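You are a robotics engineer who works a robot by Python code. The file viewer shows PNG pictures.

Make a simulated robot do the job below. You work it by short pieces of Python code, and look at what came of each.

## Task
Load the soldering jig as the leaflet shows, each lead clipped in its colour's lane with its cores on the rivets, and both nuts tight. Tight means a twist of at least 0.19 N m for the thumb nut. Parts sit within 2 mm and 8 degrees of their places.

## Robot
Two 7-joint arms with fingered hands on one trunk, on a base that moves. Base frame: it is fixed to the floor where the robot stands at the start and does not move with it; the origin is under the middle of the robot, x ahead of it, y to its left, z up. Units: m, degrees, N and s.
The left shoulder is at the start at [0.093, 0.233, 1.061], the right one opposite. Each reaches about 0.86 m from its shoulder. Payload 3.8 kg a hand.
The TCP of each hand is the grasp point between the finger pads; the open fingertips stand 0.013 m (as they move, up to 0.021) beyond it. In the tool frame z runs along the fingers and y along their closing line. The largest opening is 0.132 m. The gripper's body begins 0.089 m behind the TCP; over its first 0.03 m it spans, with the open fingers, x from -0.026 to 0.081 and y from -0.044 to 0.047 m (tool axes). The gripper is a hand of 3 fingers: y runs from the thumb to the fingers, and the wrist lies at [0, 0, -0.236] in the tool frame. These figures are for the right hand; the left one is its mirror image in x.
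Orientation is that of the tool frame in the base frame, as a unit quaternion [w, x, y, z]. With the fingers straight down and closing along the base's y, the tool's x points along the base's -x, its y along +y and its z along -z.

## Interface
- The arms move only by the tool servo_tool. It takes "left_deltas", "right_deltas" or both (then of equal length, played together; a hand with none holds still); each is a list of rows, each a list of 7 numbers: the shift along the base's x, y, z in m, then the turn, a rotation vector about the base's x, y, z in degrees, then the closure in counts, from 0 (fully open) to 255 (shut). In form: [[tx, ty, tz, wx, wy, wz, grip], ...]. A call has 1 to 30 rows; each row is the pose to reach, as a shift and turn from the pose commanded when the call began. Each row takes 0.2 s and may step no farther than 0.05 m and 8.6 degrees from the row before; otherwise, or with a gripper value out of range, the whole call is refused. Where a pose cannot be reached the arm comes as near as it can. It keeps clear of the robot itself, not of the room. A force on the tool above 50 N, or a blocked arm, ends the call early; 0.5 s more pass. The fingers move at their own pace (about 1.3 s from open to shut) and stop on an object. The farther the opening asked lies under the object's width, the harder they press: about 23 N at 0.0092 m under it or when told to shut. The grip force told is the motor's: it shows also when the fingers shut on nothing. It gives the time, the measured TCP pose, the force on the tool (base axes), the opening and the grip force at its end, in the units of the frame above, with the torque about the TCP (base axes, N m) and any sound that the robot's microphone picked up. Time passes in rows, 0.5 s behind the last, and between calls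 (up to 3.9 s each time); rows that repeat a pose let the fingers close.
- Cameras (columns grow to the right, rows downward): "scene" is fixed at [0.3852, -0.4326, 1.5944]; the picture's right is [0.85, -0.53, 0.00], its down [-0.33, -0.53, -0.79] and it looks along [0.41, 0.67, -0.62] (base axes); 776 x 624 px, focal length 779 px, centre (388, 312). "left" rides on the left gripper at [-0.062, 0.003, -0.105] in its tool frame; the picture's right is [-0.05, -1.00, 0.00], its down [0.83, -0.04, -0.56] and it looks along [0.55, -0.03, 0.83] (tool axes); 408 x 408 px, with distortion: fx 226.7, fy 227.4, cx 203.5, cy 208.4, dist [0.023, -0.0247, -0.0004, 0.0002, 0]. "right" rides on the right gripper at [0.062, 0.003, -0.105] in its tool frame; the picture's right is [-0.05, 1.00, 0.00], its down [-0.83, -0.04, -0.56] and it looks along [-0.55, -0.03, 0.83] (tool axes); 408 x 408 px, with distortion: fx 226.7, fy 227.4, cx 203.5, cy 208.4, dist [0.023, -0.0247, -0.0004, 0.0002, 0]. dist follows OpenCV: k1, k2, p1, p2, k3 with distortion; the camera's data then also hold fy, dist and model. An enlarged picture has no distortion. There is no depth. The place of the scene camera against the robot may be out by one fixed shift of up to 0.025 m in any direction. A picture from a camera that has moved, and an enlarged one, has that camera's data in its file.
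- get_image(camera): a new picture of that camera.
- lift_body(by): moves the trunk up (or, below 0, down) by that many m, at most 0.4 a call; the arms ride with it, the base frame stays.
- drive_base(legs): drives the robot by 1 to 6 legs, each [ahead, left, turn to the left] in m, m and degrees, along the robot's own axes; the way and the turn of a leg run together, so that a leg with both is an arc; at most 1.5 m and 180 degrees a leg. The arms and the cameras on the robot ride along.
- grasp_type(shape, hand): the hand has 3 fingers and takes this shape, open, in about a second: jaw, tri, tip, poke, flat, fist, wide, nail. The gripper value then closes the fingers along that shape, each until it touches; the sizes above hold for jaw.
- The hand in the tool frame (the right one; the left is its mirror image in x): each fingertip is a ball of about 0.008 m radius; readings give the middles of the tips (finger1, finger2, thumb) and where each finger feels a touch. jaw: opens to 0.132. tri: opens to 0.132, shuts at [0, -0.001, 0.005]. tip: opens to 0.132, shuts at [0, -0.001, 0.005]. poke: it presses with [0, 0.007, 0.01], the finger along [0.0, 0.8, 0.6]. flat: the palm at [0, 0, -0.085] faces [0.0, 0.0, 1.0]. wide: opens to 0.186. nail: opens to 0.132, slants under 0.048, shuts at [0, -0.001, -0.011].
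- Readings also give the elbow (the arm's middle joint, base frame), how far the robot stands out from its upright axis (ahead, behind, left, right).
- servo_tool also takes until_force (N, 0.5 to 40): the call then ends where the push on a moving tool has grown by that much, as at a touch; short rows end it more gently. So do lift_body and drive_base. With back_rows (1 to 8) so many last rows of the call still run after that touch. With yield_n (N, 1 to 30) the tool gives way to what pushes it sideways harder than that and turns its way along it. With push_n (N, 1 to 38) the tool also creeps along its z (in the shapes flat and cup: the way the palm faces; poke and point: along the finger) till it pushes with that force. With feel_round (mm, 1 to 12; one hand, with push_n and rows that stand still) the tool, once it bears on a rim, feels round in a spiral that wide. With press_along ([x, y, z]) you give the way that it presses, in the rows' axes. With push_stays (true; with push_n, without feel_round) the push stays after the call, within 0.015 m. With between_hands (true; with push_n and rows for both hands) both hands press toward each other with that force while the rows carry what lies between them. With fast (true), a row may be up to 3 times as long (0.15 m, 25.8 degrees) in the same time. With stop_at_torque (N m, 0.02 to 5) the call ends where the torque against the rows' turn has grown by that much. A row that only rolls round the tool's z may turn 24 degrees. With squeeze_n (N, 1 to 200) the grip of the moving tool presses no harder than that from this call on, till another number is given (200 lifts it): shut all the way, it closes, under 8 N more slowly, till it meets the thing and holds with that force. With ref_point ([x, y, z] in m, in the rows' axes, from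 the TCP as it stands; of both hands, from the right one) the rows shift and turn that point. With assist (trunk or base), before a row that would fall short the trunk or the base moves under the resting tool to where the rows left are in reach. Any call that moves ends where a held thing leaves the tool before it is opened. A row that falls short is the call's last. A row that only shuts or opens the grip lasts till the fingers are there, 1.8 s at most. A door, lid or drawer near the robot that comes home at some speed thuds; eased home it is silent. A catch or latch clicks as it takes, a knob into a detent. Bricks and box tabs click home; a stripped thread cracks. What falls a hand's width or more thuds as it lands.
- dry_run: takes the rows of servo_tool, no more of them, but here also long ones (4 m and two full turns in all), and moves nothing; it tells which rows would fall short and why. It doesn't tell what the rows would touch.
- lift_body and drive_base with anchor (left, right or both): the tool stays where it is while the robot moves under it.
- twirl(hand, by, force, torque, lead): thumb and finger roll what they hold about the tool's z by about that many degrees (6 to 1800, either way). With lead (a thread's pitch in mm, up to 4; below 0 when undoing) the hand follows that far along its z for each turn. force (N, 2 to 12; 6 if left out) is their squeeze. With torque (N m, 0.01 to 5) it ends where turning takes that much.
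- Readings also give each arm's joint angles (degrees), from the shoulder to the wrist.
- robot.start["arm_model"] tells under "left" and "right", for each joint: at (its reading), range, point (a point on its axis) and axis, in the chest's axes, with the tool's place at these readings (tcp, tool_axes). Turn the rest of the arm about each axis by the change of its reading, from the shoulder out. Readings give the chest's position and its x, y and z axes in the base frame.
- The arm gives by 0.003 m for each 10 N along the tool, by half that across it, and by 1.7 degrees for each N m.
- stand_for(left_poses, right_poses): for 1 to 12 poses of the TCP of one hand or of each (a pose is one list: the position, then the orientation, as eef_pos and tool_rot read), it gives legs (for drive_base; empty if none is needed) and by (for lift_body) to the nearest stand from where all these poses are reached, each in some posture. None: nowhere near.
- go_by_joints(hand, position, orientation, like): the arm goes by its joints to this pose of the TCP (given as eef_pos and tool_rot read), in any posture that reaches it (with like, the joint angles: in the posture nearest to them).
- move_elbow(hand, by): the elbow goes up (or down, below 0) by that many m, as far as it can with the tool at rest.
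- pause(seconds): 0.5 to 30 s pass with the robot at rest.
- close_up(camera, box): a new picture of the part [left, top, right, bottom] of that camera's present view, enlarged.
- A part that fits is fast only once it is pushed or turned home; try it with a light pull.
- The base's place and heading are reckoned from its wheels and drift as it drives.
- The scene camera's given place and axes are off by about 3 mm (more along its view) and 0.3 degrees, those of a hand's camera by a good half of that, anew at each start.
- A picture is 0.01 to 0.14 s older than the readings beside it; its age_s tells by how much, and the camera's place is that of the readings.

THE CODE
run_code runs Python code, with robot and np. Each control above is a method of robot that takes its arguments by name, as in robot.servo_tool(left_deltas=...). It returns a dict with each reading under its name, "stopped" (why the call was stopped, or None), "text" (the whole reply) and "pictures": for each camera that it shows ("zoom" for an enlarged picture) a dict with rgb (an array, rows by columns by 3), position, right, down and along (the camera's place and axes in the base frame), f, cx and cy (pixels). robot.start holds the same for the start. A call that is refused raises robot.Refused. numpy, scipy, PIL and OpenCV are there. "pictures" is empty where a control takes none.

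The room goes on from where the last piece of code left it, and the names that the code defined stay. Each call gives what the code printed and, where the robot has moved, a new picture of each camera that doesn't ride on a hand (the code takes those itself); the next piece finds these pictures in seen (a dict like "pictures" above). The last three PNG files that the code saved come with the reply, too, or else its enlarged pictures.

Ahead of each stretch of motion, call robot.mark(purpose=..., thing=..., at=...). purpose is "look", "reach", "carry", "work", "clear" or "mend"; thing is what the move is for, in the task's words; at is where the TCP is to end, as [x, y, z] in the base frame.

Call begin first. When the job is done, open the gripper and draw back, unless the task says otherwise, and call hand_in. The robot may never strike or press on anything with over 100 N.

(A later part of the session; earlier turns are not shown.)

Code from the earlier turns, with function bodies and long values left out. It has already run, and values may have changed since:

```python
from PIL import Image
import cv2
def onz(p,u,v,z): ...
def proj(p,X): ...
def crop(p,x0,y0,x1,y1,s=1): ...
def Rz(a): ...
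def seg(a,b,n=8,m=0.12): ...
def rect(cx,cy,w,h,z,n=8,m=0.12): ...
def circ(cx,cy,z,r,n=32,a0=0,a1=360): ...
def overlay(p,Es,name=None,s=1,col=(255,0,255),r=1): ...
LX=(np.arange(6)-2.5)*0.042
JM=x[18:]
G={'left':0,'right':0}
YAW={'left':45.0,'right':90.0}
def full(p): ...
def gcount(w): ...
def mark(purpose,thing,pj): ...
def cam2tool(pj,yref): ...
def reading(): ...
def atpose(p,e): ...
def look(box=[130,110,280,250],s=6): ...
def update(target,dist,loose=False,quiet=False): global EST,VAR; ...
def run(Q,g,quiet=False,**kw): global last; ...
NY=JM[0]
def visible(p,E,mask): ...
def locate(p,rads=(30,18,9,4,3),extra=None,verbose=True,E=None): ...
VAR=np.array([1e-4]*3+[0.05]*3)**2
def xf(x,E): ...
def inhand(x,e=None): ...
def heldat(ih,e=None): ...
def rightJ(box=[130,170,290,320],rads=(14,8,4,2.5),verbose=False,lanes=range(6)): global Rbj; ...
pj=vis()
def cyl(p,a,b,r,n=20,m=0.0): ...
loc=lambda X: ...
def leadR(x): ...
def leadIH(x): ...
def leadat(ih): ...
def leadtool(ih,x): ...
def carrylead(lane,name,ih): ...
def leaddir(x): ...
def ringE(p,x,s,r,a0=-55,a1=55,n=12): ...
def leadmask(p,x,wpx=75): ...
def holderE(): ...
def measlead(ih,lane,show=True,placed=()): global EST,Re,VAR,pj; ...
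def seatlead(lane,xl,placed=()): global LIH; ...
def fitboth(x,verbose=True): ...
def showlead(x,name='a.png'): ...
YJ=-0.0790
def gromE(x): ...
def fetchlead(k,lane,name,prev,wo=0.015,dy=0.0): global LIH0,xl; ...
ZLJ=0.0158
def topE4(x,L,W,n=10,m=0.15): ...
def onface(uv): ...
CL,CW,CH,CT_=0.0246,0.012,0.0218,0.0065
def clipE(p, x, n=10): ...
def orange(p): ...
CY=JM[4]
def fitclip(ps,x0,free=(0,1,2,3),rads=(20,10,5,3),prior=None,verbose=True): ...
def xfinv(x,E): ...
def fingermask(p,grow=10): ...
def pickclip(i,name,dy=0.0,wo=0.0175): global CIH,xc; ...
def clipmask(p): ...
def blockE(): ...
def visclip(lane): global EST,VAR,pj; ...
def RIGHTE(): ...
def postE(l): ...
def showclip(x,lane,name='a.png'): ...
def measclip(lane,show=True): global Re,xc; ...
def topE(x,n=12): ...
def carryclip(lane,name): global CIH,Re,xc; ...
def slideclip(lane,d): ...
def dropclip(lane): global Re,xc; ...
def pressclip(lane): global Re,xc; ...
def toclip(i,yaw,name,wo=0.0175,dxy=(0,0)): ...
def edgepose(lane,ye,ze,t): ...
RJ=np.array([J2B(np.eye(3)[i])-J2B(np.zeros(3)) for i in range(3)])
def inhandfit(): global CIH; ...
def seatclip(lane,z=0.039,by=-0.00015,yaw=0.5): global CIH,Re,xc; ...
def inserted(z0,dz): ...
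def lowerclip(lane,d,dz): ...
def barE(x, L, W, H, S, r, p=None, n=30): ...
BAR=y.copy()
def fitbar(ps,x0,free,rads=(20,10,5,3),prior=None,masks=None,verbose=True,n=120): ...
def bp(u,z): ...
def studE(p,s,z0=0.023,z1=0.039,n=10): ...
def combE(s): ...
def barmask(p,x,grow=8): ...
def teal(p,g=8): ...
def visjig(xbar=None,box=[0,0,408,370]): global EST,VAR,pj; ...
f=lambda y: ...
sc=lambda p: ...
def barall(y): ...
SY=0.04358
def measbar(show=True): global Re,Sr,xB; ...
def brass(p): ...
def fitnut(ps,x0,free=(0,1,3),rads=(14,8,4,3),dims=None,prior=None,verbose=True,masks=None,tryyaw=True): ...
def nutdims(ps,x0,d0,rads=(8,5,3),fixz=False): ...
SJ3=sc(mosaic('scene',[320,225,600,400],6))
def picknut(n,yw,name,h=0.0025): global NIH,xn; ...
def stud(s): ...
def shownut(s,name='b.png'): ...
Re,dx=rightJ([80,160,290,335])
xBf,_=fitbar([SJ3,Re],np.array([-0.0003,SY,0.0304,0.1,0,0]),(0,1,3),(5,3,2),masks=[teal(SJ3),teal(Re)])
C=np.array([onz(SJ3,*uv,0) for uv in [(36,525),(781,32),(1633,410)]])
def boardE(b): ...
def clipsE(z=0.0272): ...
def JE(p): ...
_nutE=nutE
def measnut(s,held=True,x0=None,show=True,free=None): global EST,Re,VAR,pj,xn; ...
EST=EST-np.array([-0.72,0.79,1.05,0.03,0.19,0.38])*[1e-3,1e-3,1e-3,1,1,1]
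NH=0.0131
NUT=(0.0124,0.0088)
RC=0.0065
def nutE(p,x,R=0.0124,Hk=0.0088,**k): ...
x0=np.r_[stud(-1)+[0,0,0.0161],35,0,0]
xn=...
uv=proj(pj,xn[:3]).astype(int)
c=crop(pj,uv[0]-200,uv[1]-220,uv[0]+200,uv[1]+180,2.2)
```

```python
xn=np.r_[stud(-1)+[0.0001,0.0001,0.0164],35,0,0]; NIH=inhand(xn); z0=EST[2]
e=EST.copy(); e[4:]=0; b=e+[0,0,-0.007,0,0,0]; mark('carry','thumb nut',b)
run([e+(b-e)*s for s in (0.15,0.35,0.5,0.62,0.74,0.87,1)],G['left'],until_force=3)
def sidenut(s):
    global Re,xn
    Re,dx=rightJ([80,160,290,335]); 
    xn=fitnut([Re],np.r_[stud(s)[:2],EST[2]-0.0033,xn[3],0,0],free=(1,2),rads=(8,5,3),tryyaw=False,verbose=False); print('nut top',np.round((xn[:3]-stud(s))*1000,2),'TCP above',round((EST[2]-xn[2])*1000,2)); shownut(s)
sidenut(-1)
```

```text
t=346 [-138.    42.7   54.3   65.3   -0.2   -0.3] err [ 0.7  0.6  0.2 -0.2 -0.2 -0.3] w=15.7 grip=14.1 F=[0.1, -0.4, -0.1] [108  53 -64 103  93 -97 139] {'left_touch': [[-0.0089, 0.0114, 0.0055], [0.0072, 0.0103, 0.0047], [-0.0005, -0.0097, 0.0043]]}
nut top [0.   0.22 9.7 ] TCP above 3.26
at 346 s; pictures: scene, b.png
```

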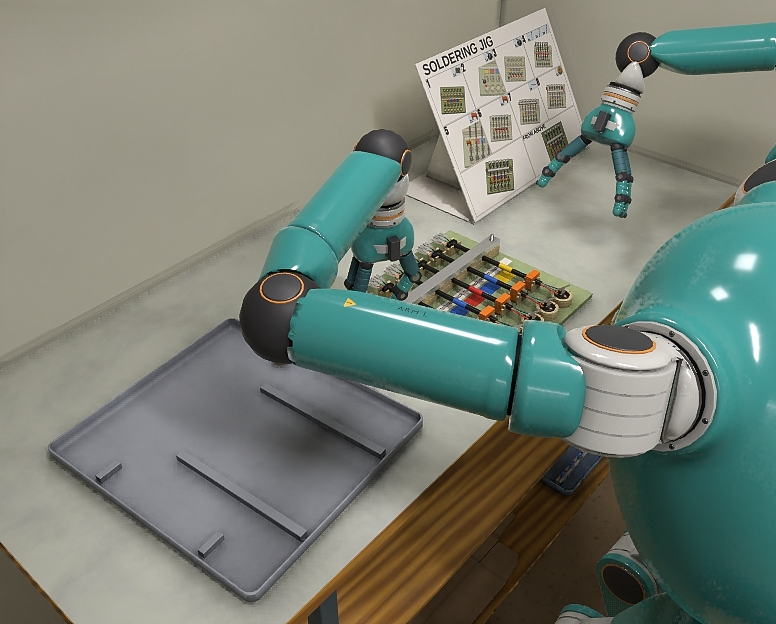

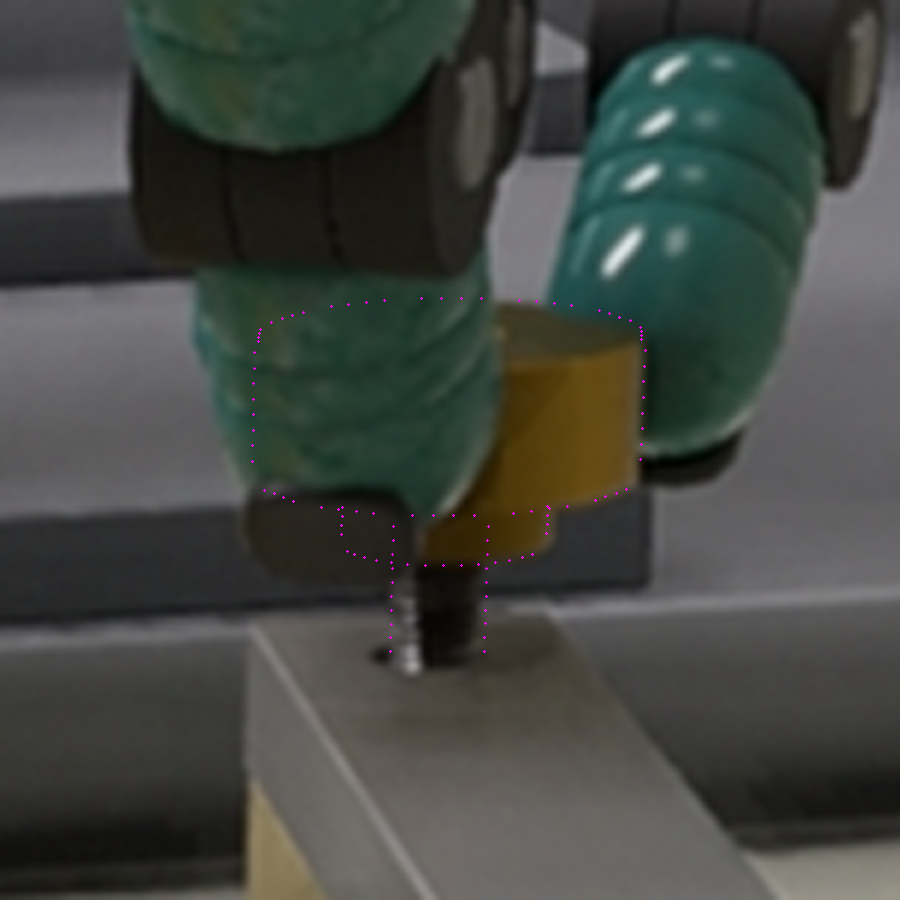

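```python
e=EST.copy(); b=e+[0,0,-0.0045,0,0,0]; mark('carry','thumb nut',b)
run([e+(b-e)*s for s in (0.17,0.33,0.5,0.67,0.83,1)],G['left'],until_force=3); sidenut(-1)
```

```text
t=348 [-138.5   43.3   49.4   65.3   -0.2   -0.3] err [-0.5  0.7 -0.3  0.   0.   0. ] w=15.7 grip=13.8 F=[0.1, 0.2, 2.0] [108  53 -65 103  92 -96 139] {'left_touch': [[-0.009, 0.0112, 0.0046], [0.0069, 0.0099, 0.0057], [-0.0007, -0.0103, 0.0032]]}
nut top [ 0.   -0.03  6.12] TCP above 2.02
at 348 s; pictures: scene, b.png
```

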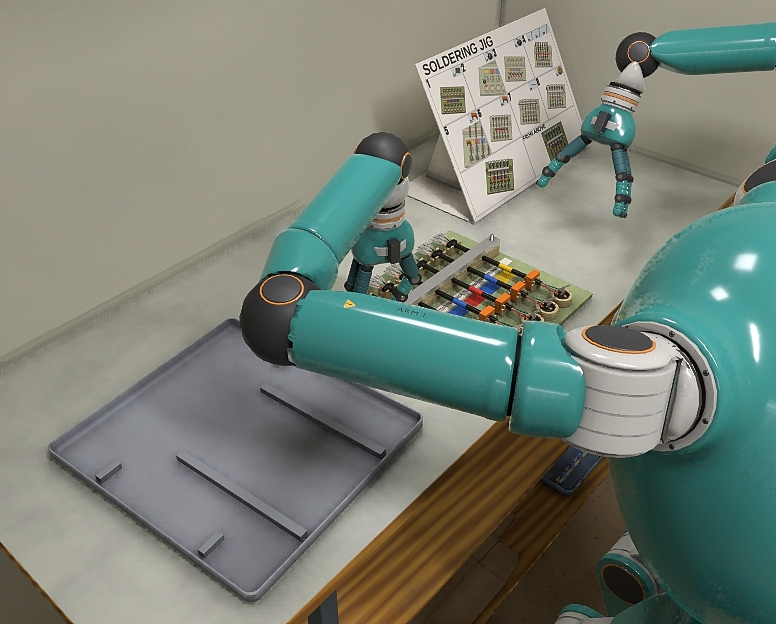

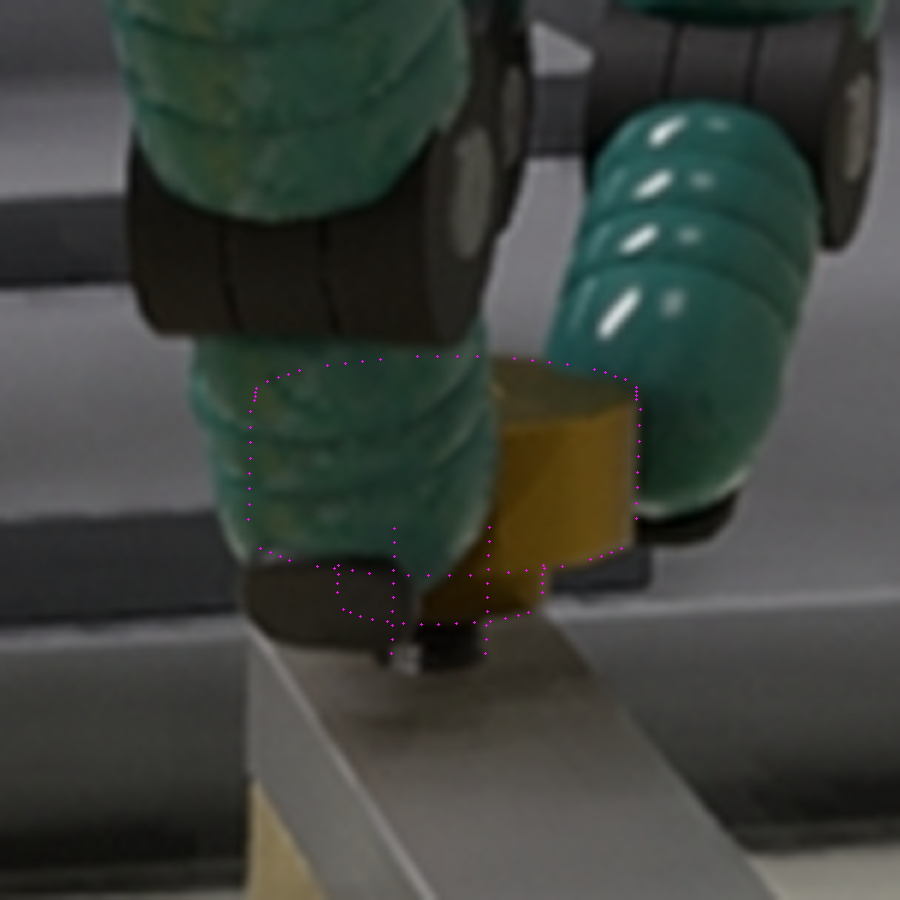

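```python
def arc(e,ax,angs,dz):
    Q=[]
    for a,d in zip(angs,dz):
        R=Rz(a); t=R@np.r_[e[4:],0]; q=e.copy(); q[:3]=np.r_[ax[:2],e[2]]+R@np.r_[e[:2]-ax[:2],0]+[0,0,d]; q[3]+=a; q[4:]=t[:2]; Q.append(q)
    return np.array(Q)
def steps(total,vmax=23.5,first=10):
    n=int(np.ceil((abs(total)-2*first)/vmax)); s=np.r_[first,[(abs(total)-2*first)/n]*n,first]; return np.sign(total)*np.cumsum(s)
def turnrows(e,ax,angs,dz,g):
    Q=arc(e,ax,angs,dz); g=np.broadcast_to(g,len(Q))
    return Q,[[*map(float,RJ.T@(q[:3]-e[:3])),0,0,float(a),int(k)] for q,a,k in zip(Q,angs,g)]
off=xf(EST*[1,1,1,1,0,0],np.zeros((1,3)))[0]; print('TCP off axis',np.round((EST[:2]-stud(-1)[:2])*1000,2),'by grip',np.round((EST[:2]-heldat(NIH)[:2])*1000,2))
ax=heldat(NIH)[:3]; A=steps(-290,20); Q,rows=turnrows(EST,ax,A,A/360*0.001,255); mark('work','thumb nut',Q[-1])
last=robot.servo_tool(left_deltas=rows,stop_at_torque=0.15); update(Q[-1],0.002,loose=True); print(last['left_moment']); sidenut(-1)
```

```text
TCP off axis [ 1.53 -0.24] by grip [ 1.13 -1.54]
t=351 [-137.8   44.9   49.9 -224.6   -0.2   -0.3] err [-0.1 -0.5  1.3  0.  -0.4 -0. ] w=15.7 grip=13.7 F=[0.6, -0.3, 2.4] [ 106   52  -61  102   91  -99 -151] {'left_touch': [[-0.0092, 0.0115, 0.0052], [0.0069, 0.011, 0.005], [-0.0014, -0.0106, 0.0039]]}
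[0.02, 0.03, 0.03]
nut top [ 0.   -0.17  5.52] TCP above 3.08
at 351 s; pictures: scene, b.png
```

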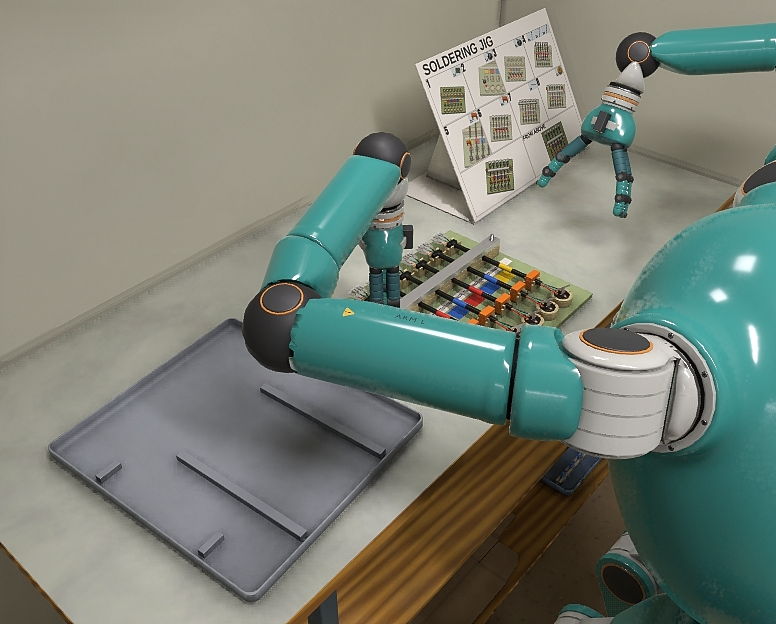

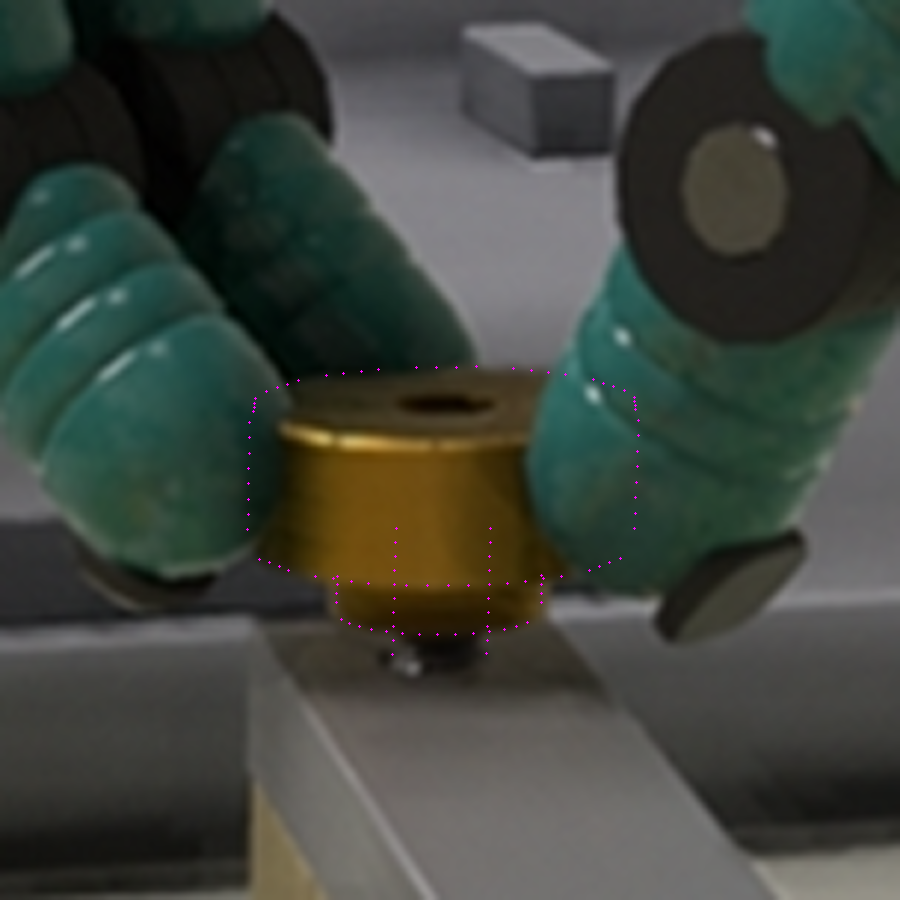

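```python
def regrip(s,ax,back,dz=0.0,sq=14):
    global last,CMD
    A=np.r_[0,steps(back),back]; d=np.r_[dz*0.5,np.full(len(A)-1,dz)]; g=np.r_[[gcount(0.027)]*(len(A)-1),255]
    Q,rows=turnrows(CMD,ax,A,d,g); mark('work','thumb nut',Q[-1]); last=robot.servo_tool(left_deltas=rows,squeeze_n=sq); G['left']=255; CMD=Q[-1]; update(CMD,0.002,loose=True); print(last['left_moment'])
def stroke(s,ax,ang,tq=0.12,vmax=23.5,pitch=0.001,first=10):
    global last,CMD
    A=steps(-ang,vmax,first); Q,rows=turnrows(CMD,ax,A,A/360*pitch,255); mark('work','thumb nut',Q[-1]); j0=last['left_joint angles'][6]
    last=robot.servo_tool(left_deltas=rows,stop_at_torque=tq); CMD=Q[-1]
    if last['stopped']:
        a=last['left_joint angles'][6]-j0; CMD=arc(CMD,ax,[a+ang],[(a+ang)/360*pitch])[0]; print('turned',a)
    update(CMD,0.002,loose=True); print(last['left_moment'])
CMD=Q[-1].copy(); CMD[2]=0.049
regrip(-1,ax,310,0.0008); stroke(-1,ax,318); sidenut(-1)
```

```text
t=356 [-138.2   42.5   48.7   85.3   -0.4   -0.3] err [-0.1 -1.3 -1.1 -0.  -0.3  0.1] w=17.3 grip=9.6 F=[0.1, -0.5, 1.0] [108  53 -65 103  93 -96 159] {'left_touch': [[-0.0096, 0.0107, 0.0066], [0.0075, 0.0107, 0.0052], [-0.0001, -0.0113, 0.0042]]}
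[0.01, 0.01, 0.0]
t=360 [-137.7   43.8   47.8 -232.8   -0.4   -0.4] err [-0.  -1.4 -1.1 -0.1 -0.6 -0.1] w=15.5 grip=14.0 F=[2.9, -0.3, -0.8] [ 106   52  -62  102   91  -99 -159] {'left_touch': [[-0.0103, 0.0108, 0.0055], [0.0067, 0.0108, 0.0042], [-0.0004, -0.0093, 0.0049]]}
[-0.02, -0.03, 0.05]
nut top [ 0.   -0.28  4.56] TCP above 1.91
at 360 s; pictures: scene, b.png
```

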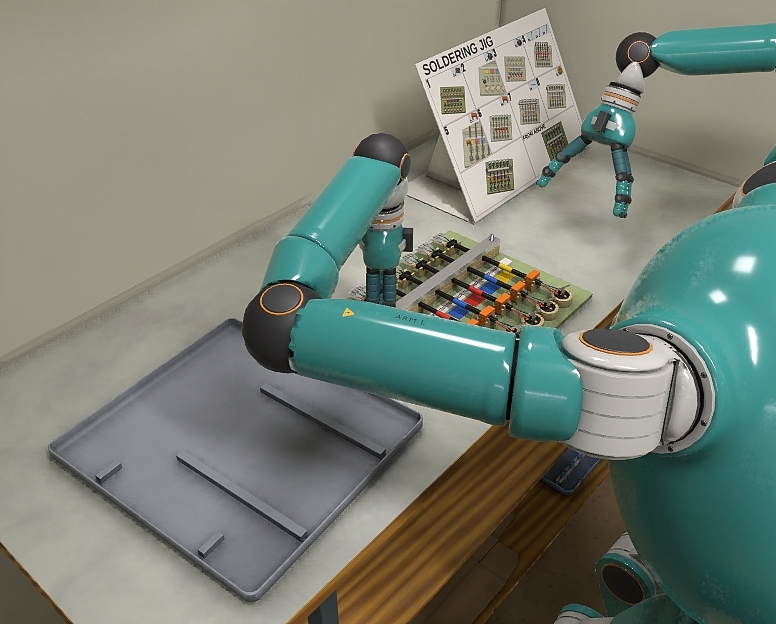

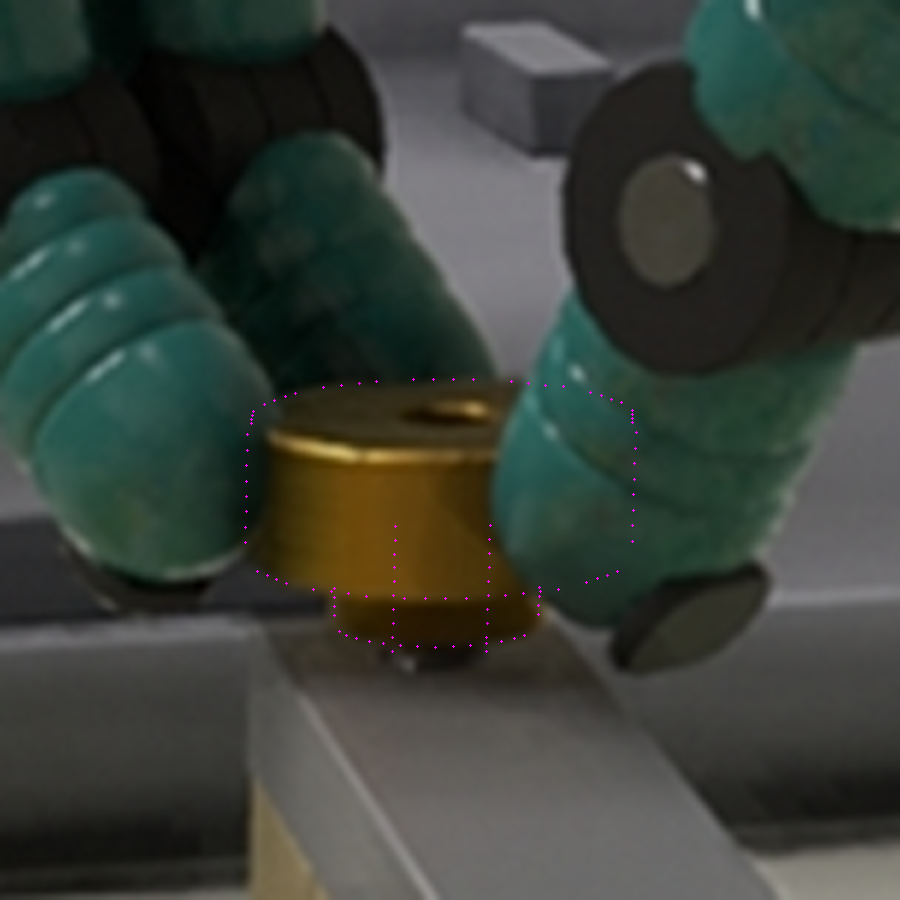

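```python
def regrip(s,ax,back,dz=0.0,sq=14):
    global last,CMD
    A=np.r_[0,steps(back),back,back]; d=np.r_[dz*0.5,np.full(len(A)-1,dz)]; g=np.r_[[gcount(0.027)]*(len(A)-2),255,255]
    Q,rows=turnrows(CMD,ax,A,d,g); mark('work','thumb nut',Q[-1]); last=robot.servo_tool(left_deltas=rows,squeeze_n=sq); G['left']=255; CMD=Q[-1]; update(CMD,0.002,loose=True); print(last['left_moment'])
for k in range(2):
    regrip(-1,ax,318,0.0002); stroke(-1,ax,318); sidenut(-1)
    if last['stopped']: break
```

```text
t=365 [-137.8   43.7   48.    85.2   -0.3   -0.2] err [ 0.3 -0.1 -1.1 -0.2 -0.2  0.2] w=15.3 grip=9.7 F=[-0.1, 0.9, 0.9] [107  53 -65 102  92 -96 159] {'left_mean force': [-0.07, -0.13, 0.37], 'left_touch': [[-0.0097, 0.0122, 0.0061], [0.0074, 0.0114, 0.0048], [-0.0001, -0.0108, 0.0034]]}
[0.01, -0.01, 0.02]
t=369 [-136.7   44.7   47.7 -232.9   -0.3   -0.5] err [ 1.  -0.5 -0.5 -0.2 -0.5 -0.2] w=15.4 grip=10.0 F=[0.4, 1.2, -0.8] [ 106   52  -62  102   91  -98 -159] {'left_touch': [[-0.0091, 0.0115, 0.0059], [0.0067, 0.0125, 0.0054], [-0.0001, -0.01, 0.0035]]}
[-0.02, 0.03, 0.04]
nut top [ 0.   -0.19  3.68] TCP above 2.76
t=374 [-137.8   43.4   47.4   85.5   -0.4   -0.2] err [ 0.3 -0.4 -1.1  0.2 -0.3  0.1] w=17.6 grip=14.5 F=[1.7, -0.5, 0.1] [107  53 -64 102  92 -97 159] {'left_mean force': [0.86, -0.43, 0.02], 'left_touch': [[-0.0093, 0.0119, 0.005], [0.0068, 0.0108, 0.0052], [-0.0005, -0.0102, 0.0027]]}
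[0.02, 0.01, 0.05]
t=378 [-137.    44.6   46.3 -232.9   -0.1   -0.4] err [ 0.7 -0.6 -1.2 -0.2 -0.3 -0.1] w=17.4 grip=14.1 F=[2.9, 0.2, 0.1] [ 106   52  -62  103   91  -98 -159] {'left_touch': [[-0.0086, 0.0105, 0.0056], [0.0068, 0.0127, 0.0051], [-0.0002, -0.0093, 0.0026]]}
[0.0, -0.02, -0.02]
nut top [ 0.   -0.1   2.74] TCP above 2.28
at 378 s; pictures: scene, b.png
```

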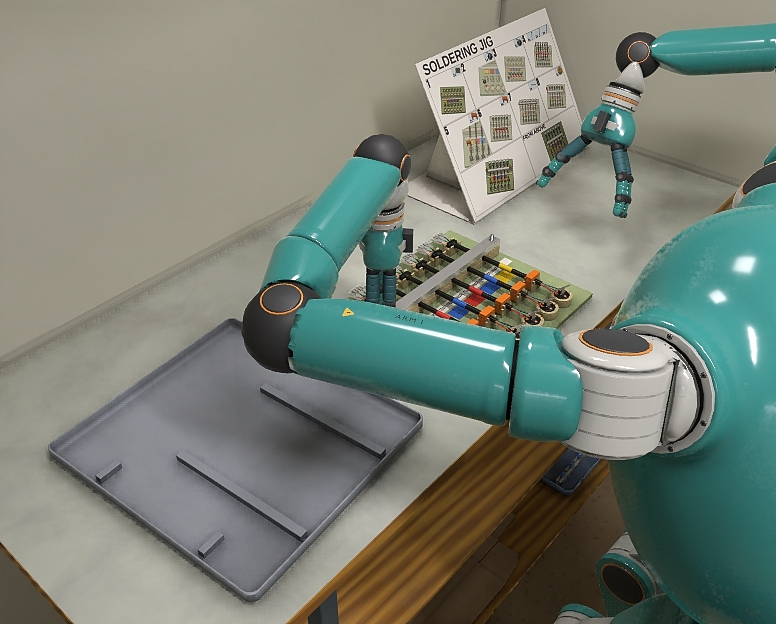

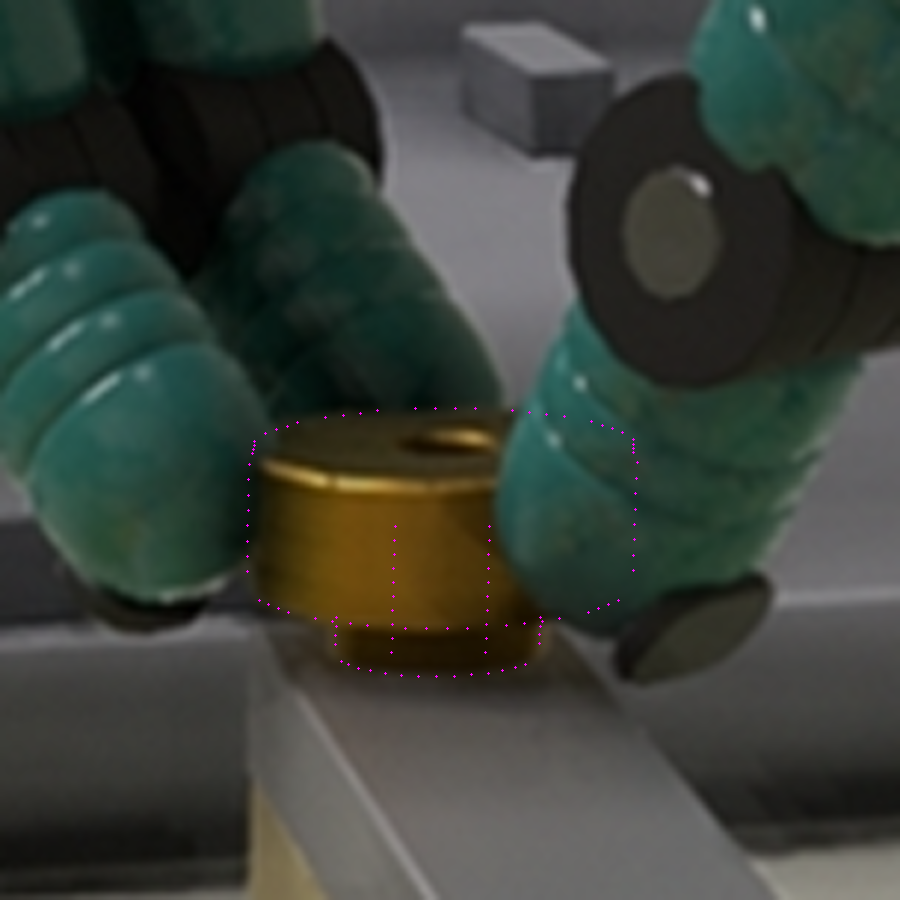

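```python
ax=ax+np.array([0.0003,0,0]); CMD[0]+=0.0003
regrip(-1,ax,318,0.0008,sq=16); stroke(-1,ax,318,tq=0.1,vmax=11.5,first=8); sidenut(-1); print(last.get('heard'))
```

```text
t=384 [-138.    43.3   48.6   85.2   -0.2   -0.3] err [-0.2 -0.5  0.2 -0.1 -0.1  0.1] w=17.4 grip=11.2 F=[0.2, 0.6, 0.9] [108  53 -64 103  93 -97 159] {'left_mean force': [0.23, -0.15, 0.28], 'left_touch': [[-0.009, 0.0109, 0.0045], [0.0061, 0.0115, 0.005], [-0.0003, -0.0094, 0.0039]]}
[-0.01, -0.01, 0.02]
turned -234.5
t=389 [-140.4   47.3   47.4 -148.9    0.2   -0. ] err [-1.1  0.5 -0.3  0.3 -0.1 -0.2] w=16.4 grip=15.9 F=[-0.8, -0.5, 0.4] [107  53 -63 103  91 -98 -75] {'stopped': 'stopped in row 22 (left hand): the torque grew by the amount asked; the commanded pose is now the measured one', 'left_touch': [[-0.0071, 0.012, 0.0059], [0.0095, 0.011, 0.0048], [0.001, -0.0093, 0.0055]], 'stopped in row 22 (left hand)': 'the torque grew by the amount asked; the commanded pose is now the measured one'}
[0.02, 0.0, 0.07]
nut top [0.   0.02 2.38] TCP above 3.68
None
at 389 s; pictures: scene, b.png
```

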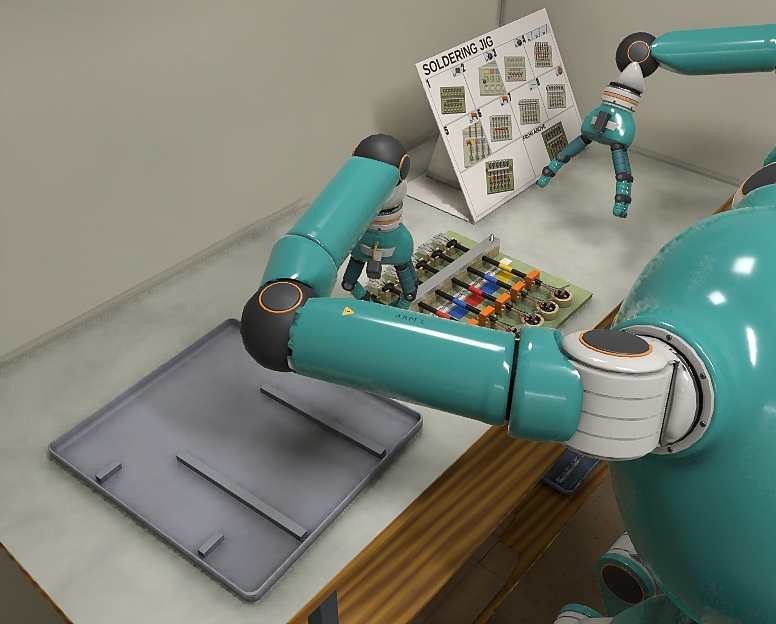

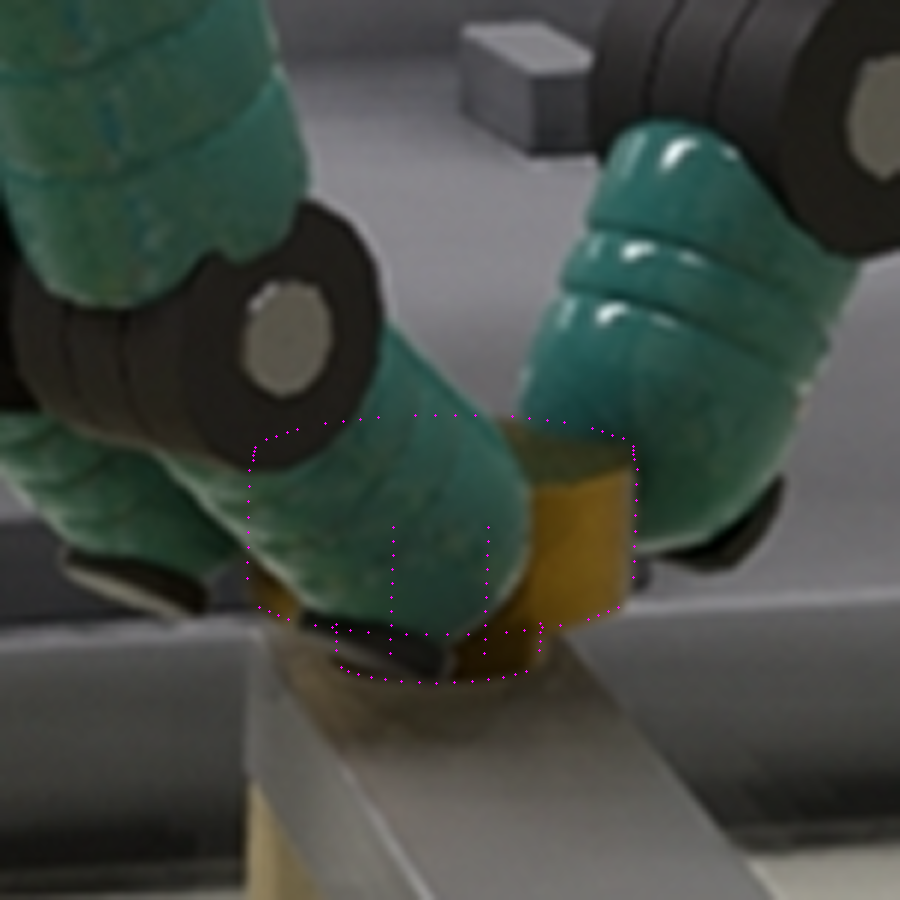

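```python
def tighten(s,ax,tq,total=75,step=2.6,sq=20):
    global last,CMD
    A=-np.r_[0,np.arange(step,total+0.01,step)][:30]; Q,rows=turnrows(CMD,ax,A,A/360*0.001,255); mark('work','thumb nut',Q[-1]); j0=last['left_joint angles'][6]
    last=robot.servo_tool(left_deltas=rows,stop_at_torque=tq,squeeze_n=sq); a=last['left_joint angles'][6]-j0 if last['stopped'] else A[-1]
    CMD=arc(CMD,ax,[a],[a/360*0.001])[0]; update(CMD,0.002,loose=True); print('turned',a,'moment',last['left_moment'],'heard',last.get('heard'))
def nutyaw(s):
    p=look([150,140,260,240]); x=fitnut([p],np.r_[EST[:3]+Rz(EST[3])@[0.0005,0.0017,-0.0032],0,0,0],free=(0,1,3),verbose=False); return x[3]%30,p,x
def moments(n=8):
    M=[]
    for i in range(n):
        r=robot.get_image(camera='left')
        if 'left_moment' in r: M.append(r['left_moment'][2])
    return M
print(moments()); w0,p0,x0=nutyaw(-1); print('nut corner',w0,'hand',EST[3])
tighten(-1,ax,0.22); print(moments()); w1,p1,x1=nutyaw(-1); print('nut corner',w1,'hand',EST[3])
a=overlay(p0,[nutE(p0,x0,*NUT)],r=1); b=overlay(p1,[nutE(p1,x1,*NUT)],r=1); im=Image.new('RGB',(a.width*2,a.height)); im.paste(a,(0,0)); im.paste(b,(a.width,0)); im.save('a.png')
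```

```text
[]
nut corner 29.024973367503094 hand -148.92484829502976
t=396 [-136.2   44.2   52.7 -215.5    0.1   -0.7] err [ 1.4 -1.5  5.2 -0.2 -0.1 -0.5] w=12.1 grip=19.9 F=[1.0, -1.0, 0.8] [ 106   52  -61  103   91  -99 -142] {'stopped': 'stopped in row 28 (left hand): the torque grew by the amount asked; the commanded pose is now the measured one', 'left_touch': [[-0.0088, 0.0123, 0.0109], [0.0066, 0.0086, 0.012], [-0.0032, -0.0108, 0.011]], 'stopped in row 28 (left hand)': 'the torque grew by the amount asked; the commanded pose is now the measured one'}
turned -66.1 moment [0.02, -0.01, 0.08] heard None
[]
nut corner 22.327340271181182 hand -215.51466955966674
at 396 s; pictures: scene, a.png
```

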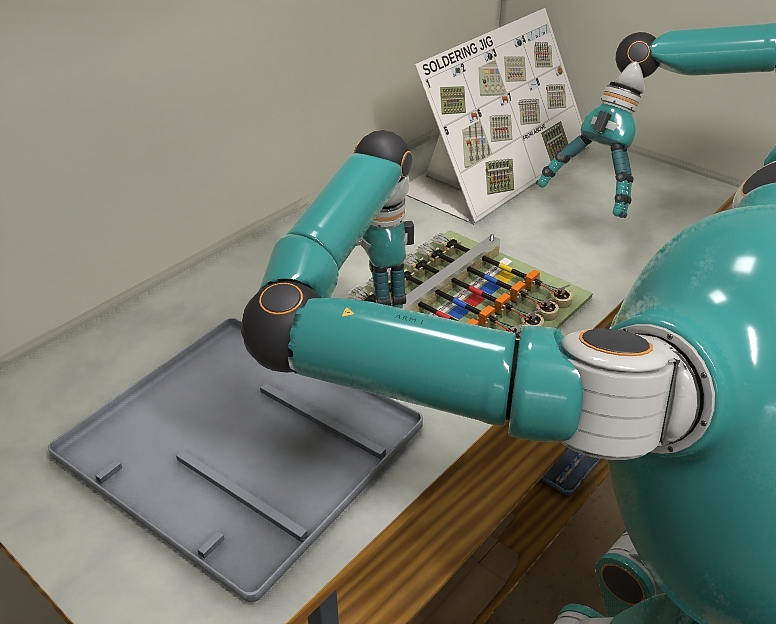

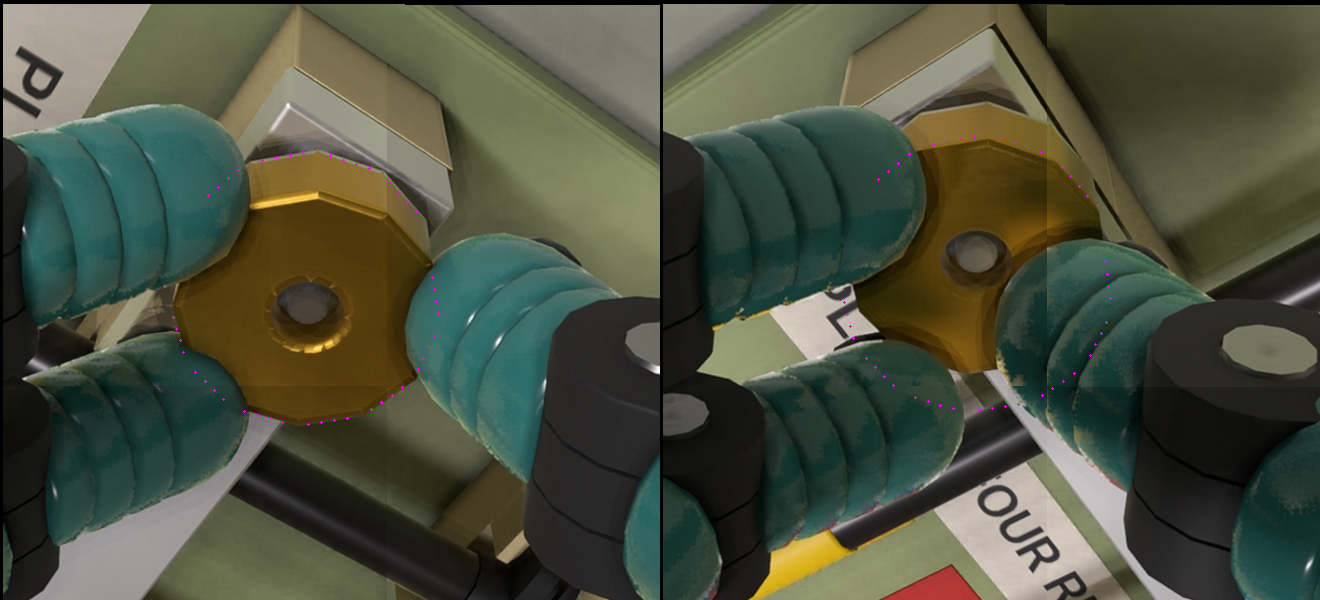

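```python
def visnut(s):
    global pj,EST,VAR
    p=look([0,0,408,370]); m=np.zeros(p['rgb'].shape[:2],np.uint8)
    uv=proj(p,stud(s)); cv2.circle(m,(int(uv[0]),int(uv[1])),185,1,-1); m=m>0
    E=JE(p); pj=locate(p,(30,18,10,5,3),extra=m,E=E); ev=cam2tool(pj,EST[3]); print('vision diff',np.round((ev-EST)*[1000,1000,1000,1,1,1],2),np.round(ev*[1000,1000,1000,1,1,1],1)); EST=ev; VAR=np.array([1e-4]*3+[0.05]*3)**2
    return visible(pj,E,m|fingermask(pj))
Ev=visnut(-1); Re,dx=rightJ([80,160,290,335])
xn=fitnut([pj,Re],np.r_[stud(-1)[:2],0.0436,0,0,0],free=(0,1,2,3),rads=(8,5,3)); print(np.round((xn[:3]-stud(-1))*1000,2),xn[3]%30)
a=overlay(pj,[nutE(pj,xn,*NUT),Ev],r=2); a.resize((a.width//2,a.height//2)).save('a.png'); shownut(-1)
```

```text
edges 179 inliers 115 med 0.67
vision diff [-2.35  5.13 10.57 -1.43 -0.02  2.79] [-138.6   49.4   63.3 -216.9    0.1    2. ]
nut fit 0.89 74
[-0.43  0.15  2.03] 22.204959645281438
at 396 s; pictures: a.png, b.png
```

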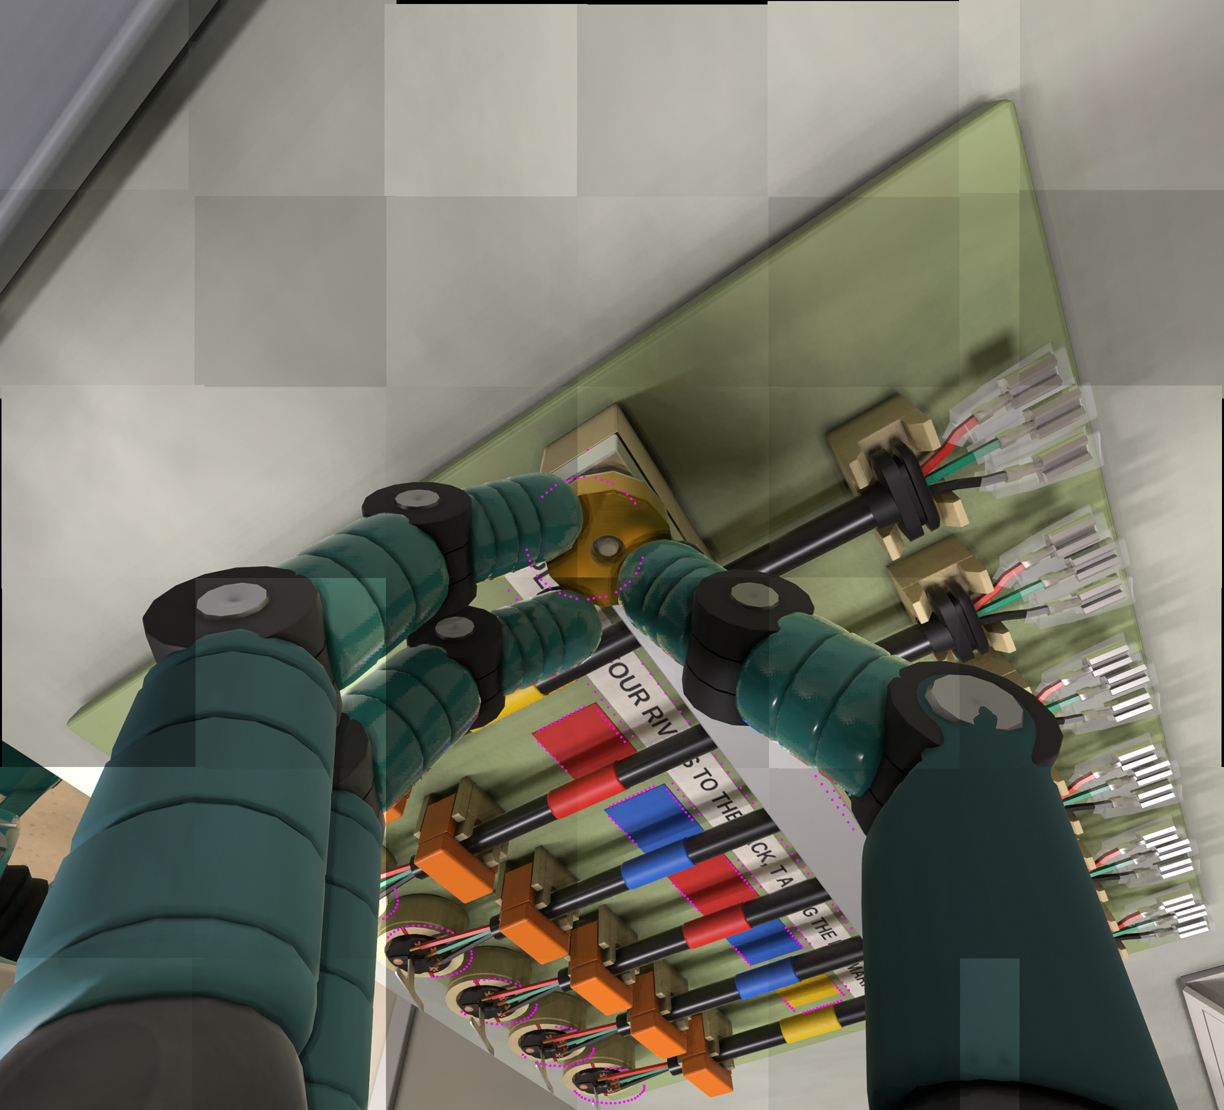

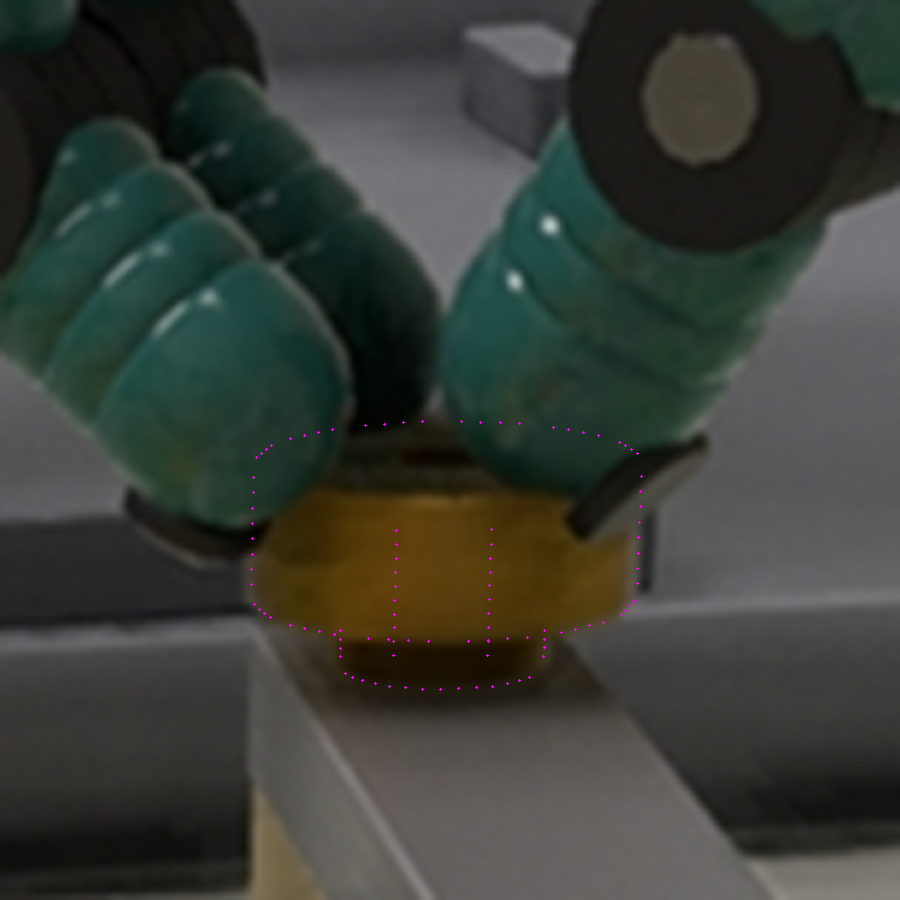

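```python
YAW['left']=-215.5; EST=reading(); print(np.round(EST*[1000,1000,1000,1,1,1],1))
p=look([0,0,408,370]); c=crop(p,1000,880,1440,1320,2)
h=onz(p,1218,1097,0.0434); print('hole',np.round((h-stud(-1))*1000,2))
xn=fitnut([p],np.r_[h,22,0,0],free=(0,1,3),rads=(8,5,3),tryyaw=False); print(np.round((xn[:3]-stud(-1))*1000,2),xn[3]%30)
overlay(c,[nutE(c,xn,*NUT),xf(xn,circ(0,0,0,0.0037,24))],'b.png',r=1)
EST[:2]-=xn[:2]-stud(-1)[:2]; p=atpose(p,EST); m=np.zeros(p['rgb'].shape[:2],np.uint8); uv=proj(p,stud(-1)); cv2.circle(m,(int(uv[0]),int(uv[1])),185,1,-1); m=m>0
E=JE(p); pj=locate(p,(12,8,5,3),extra=m,E=E); ev=cam2tool(pj,EST[3]); print(np.round((ev-EST)*[1000,1000,1000,1,1,1],2),np.round(ev*[1000,1000,1000,1,1,1],1))
a=overlay(pj,[visible(pj,E,m|fingermask(pj)),nutE(pj,np.r_[stud(-1)[:2],0.0434,22,0,0],*NUT)],r=2); a.resize((a.width//2,a.height//2)).save('a.png')
```

```text
[-136.2   44.2   52.7 -215.5    0.1   -0.7]
hole [0.92 2.11 2.1 ]
nut fit 0.34 21
[1.38 1.59 2.1 ] 22.074268170328207
edges 304 inliers 290 med 0.24
[ 0.42  0.01  0.07  0.15 -0.07  0.36] [-137.2   42.6   52.8 -215.4    0.    -0.4]
at 396 s; pictures: b.png, a.png
```

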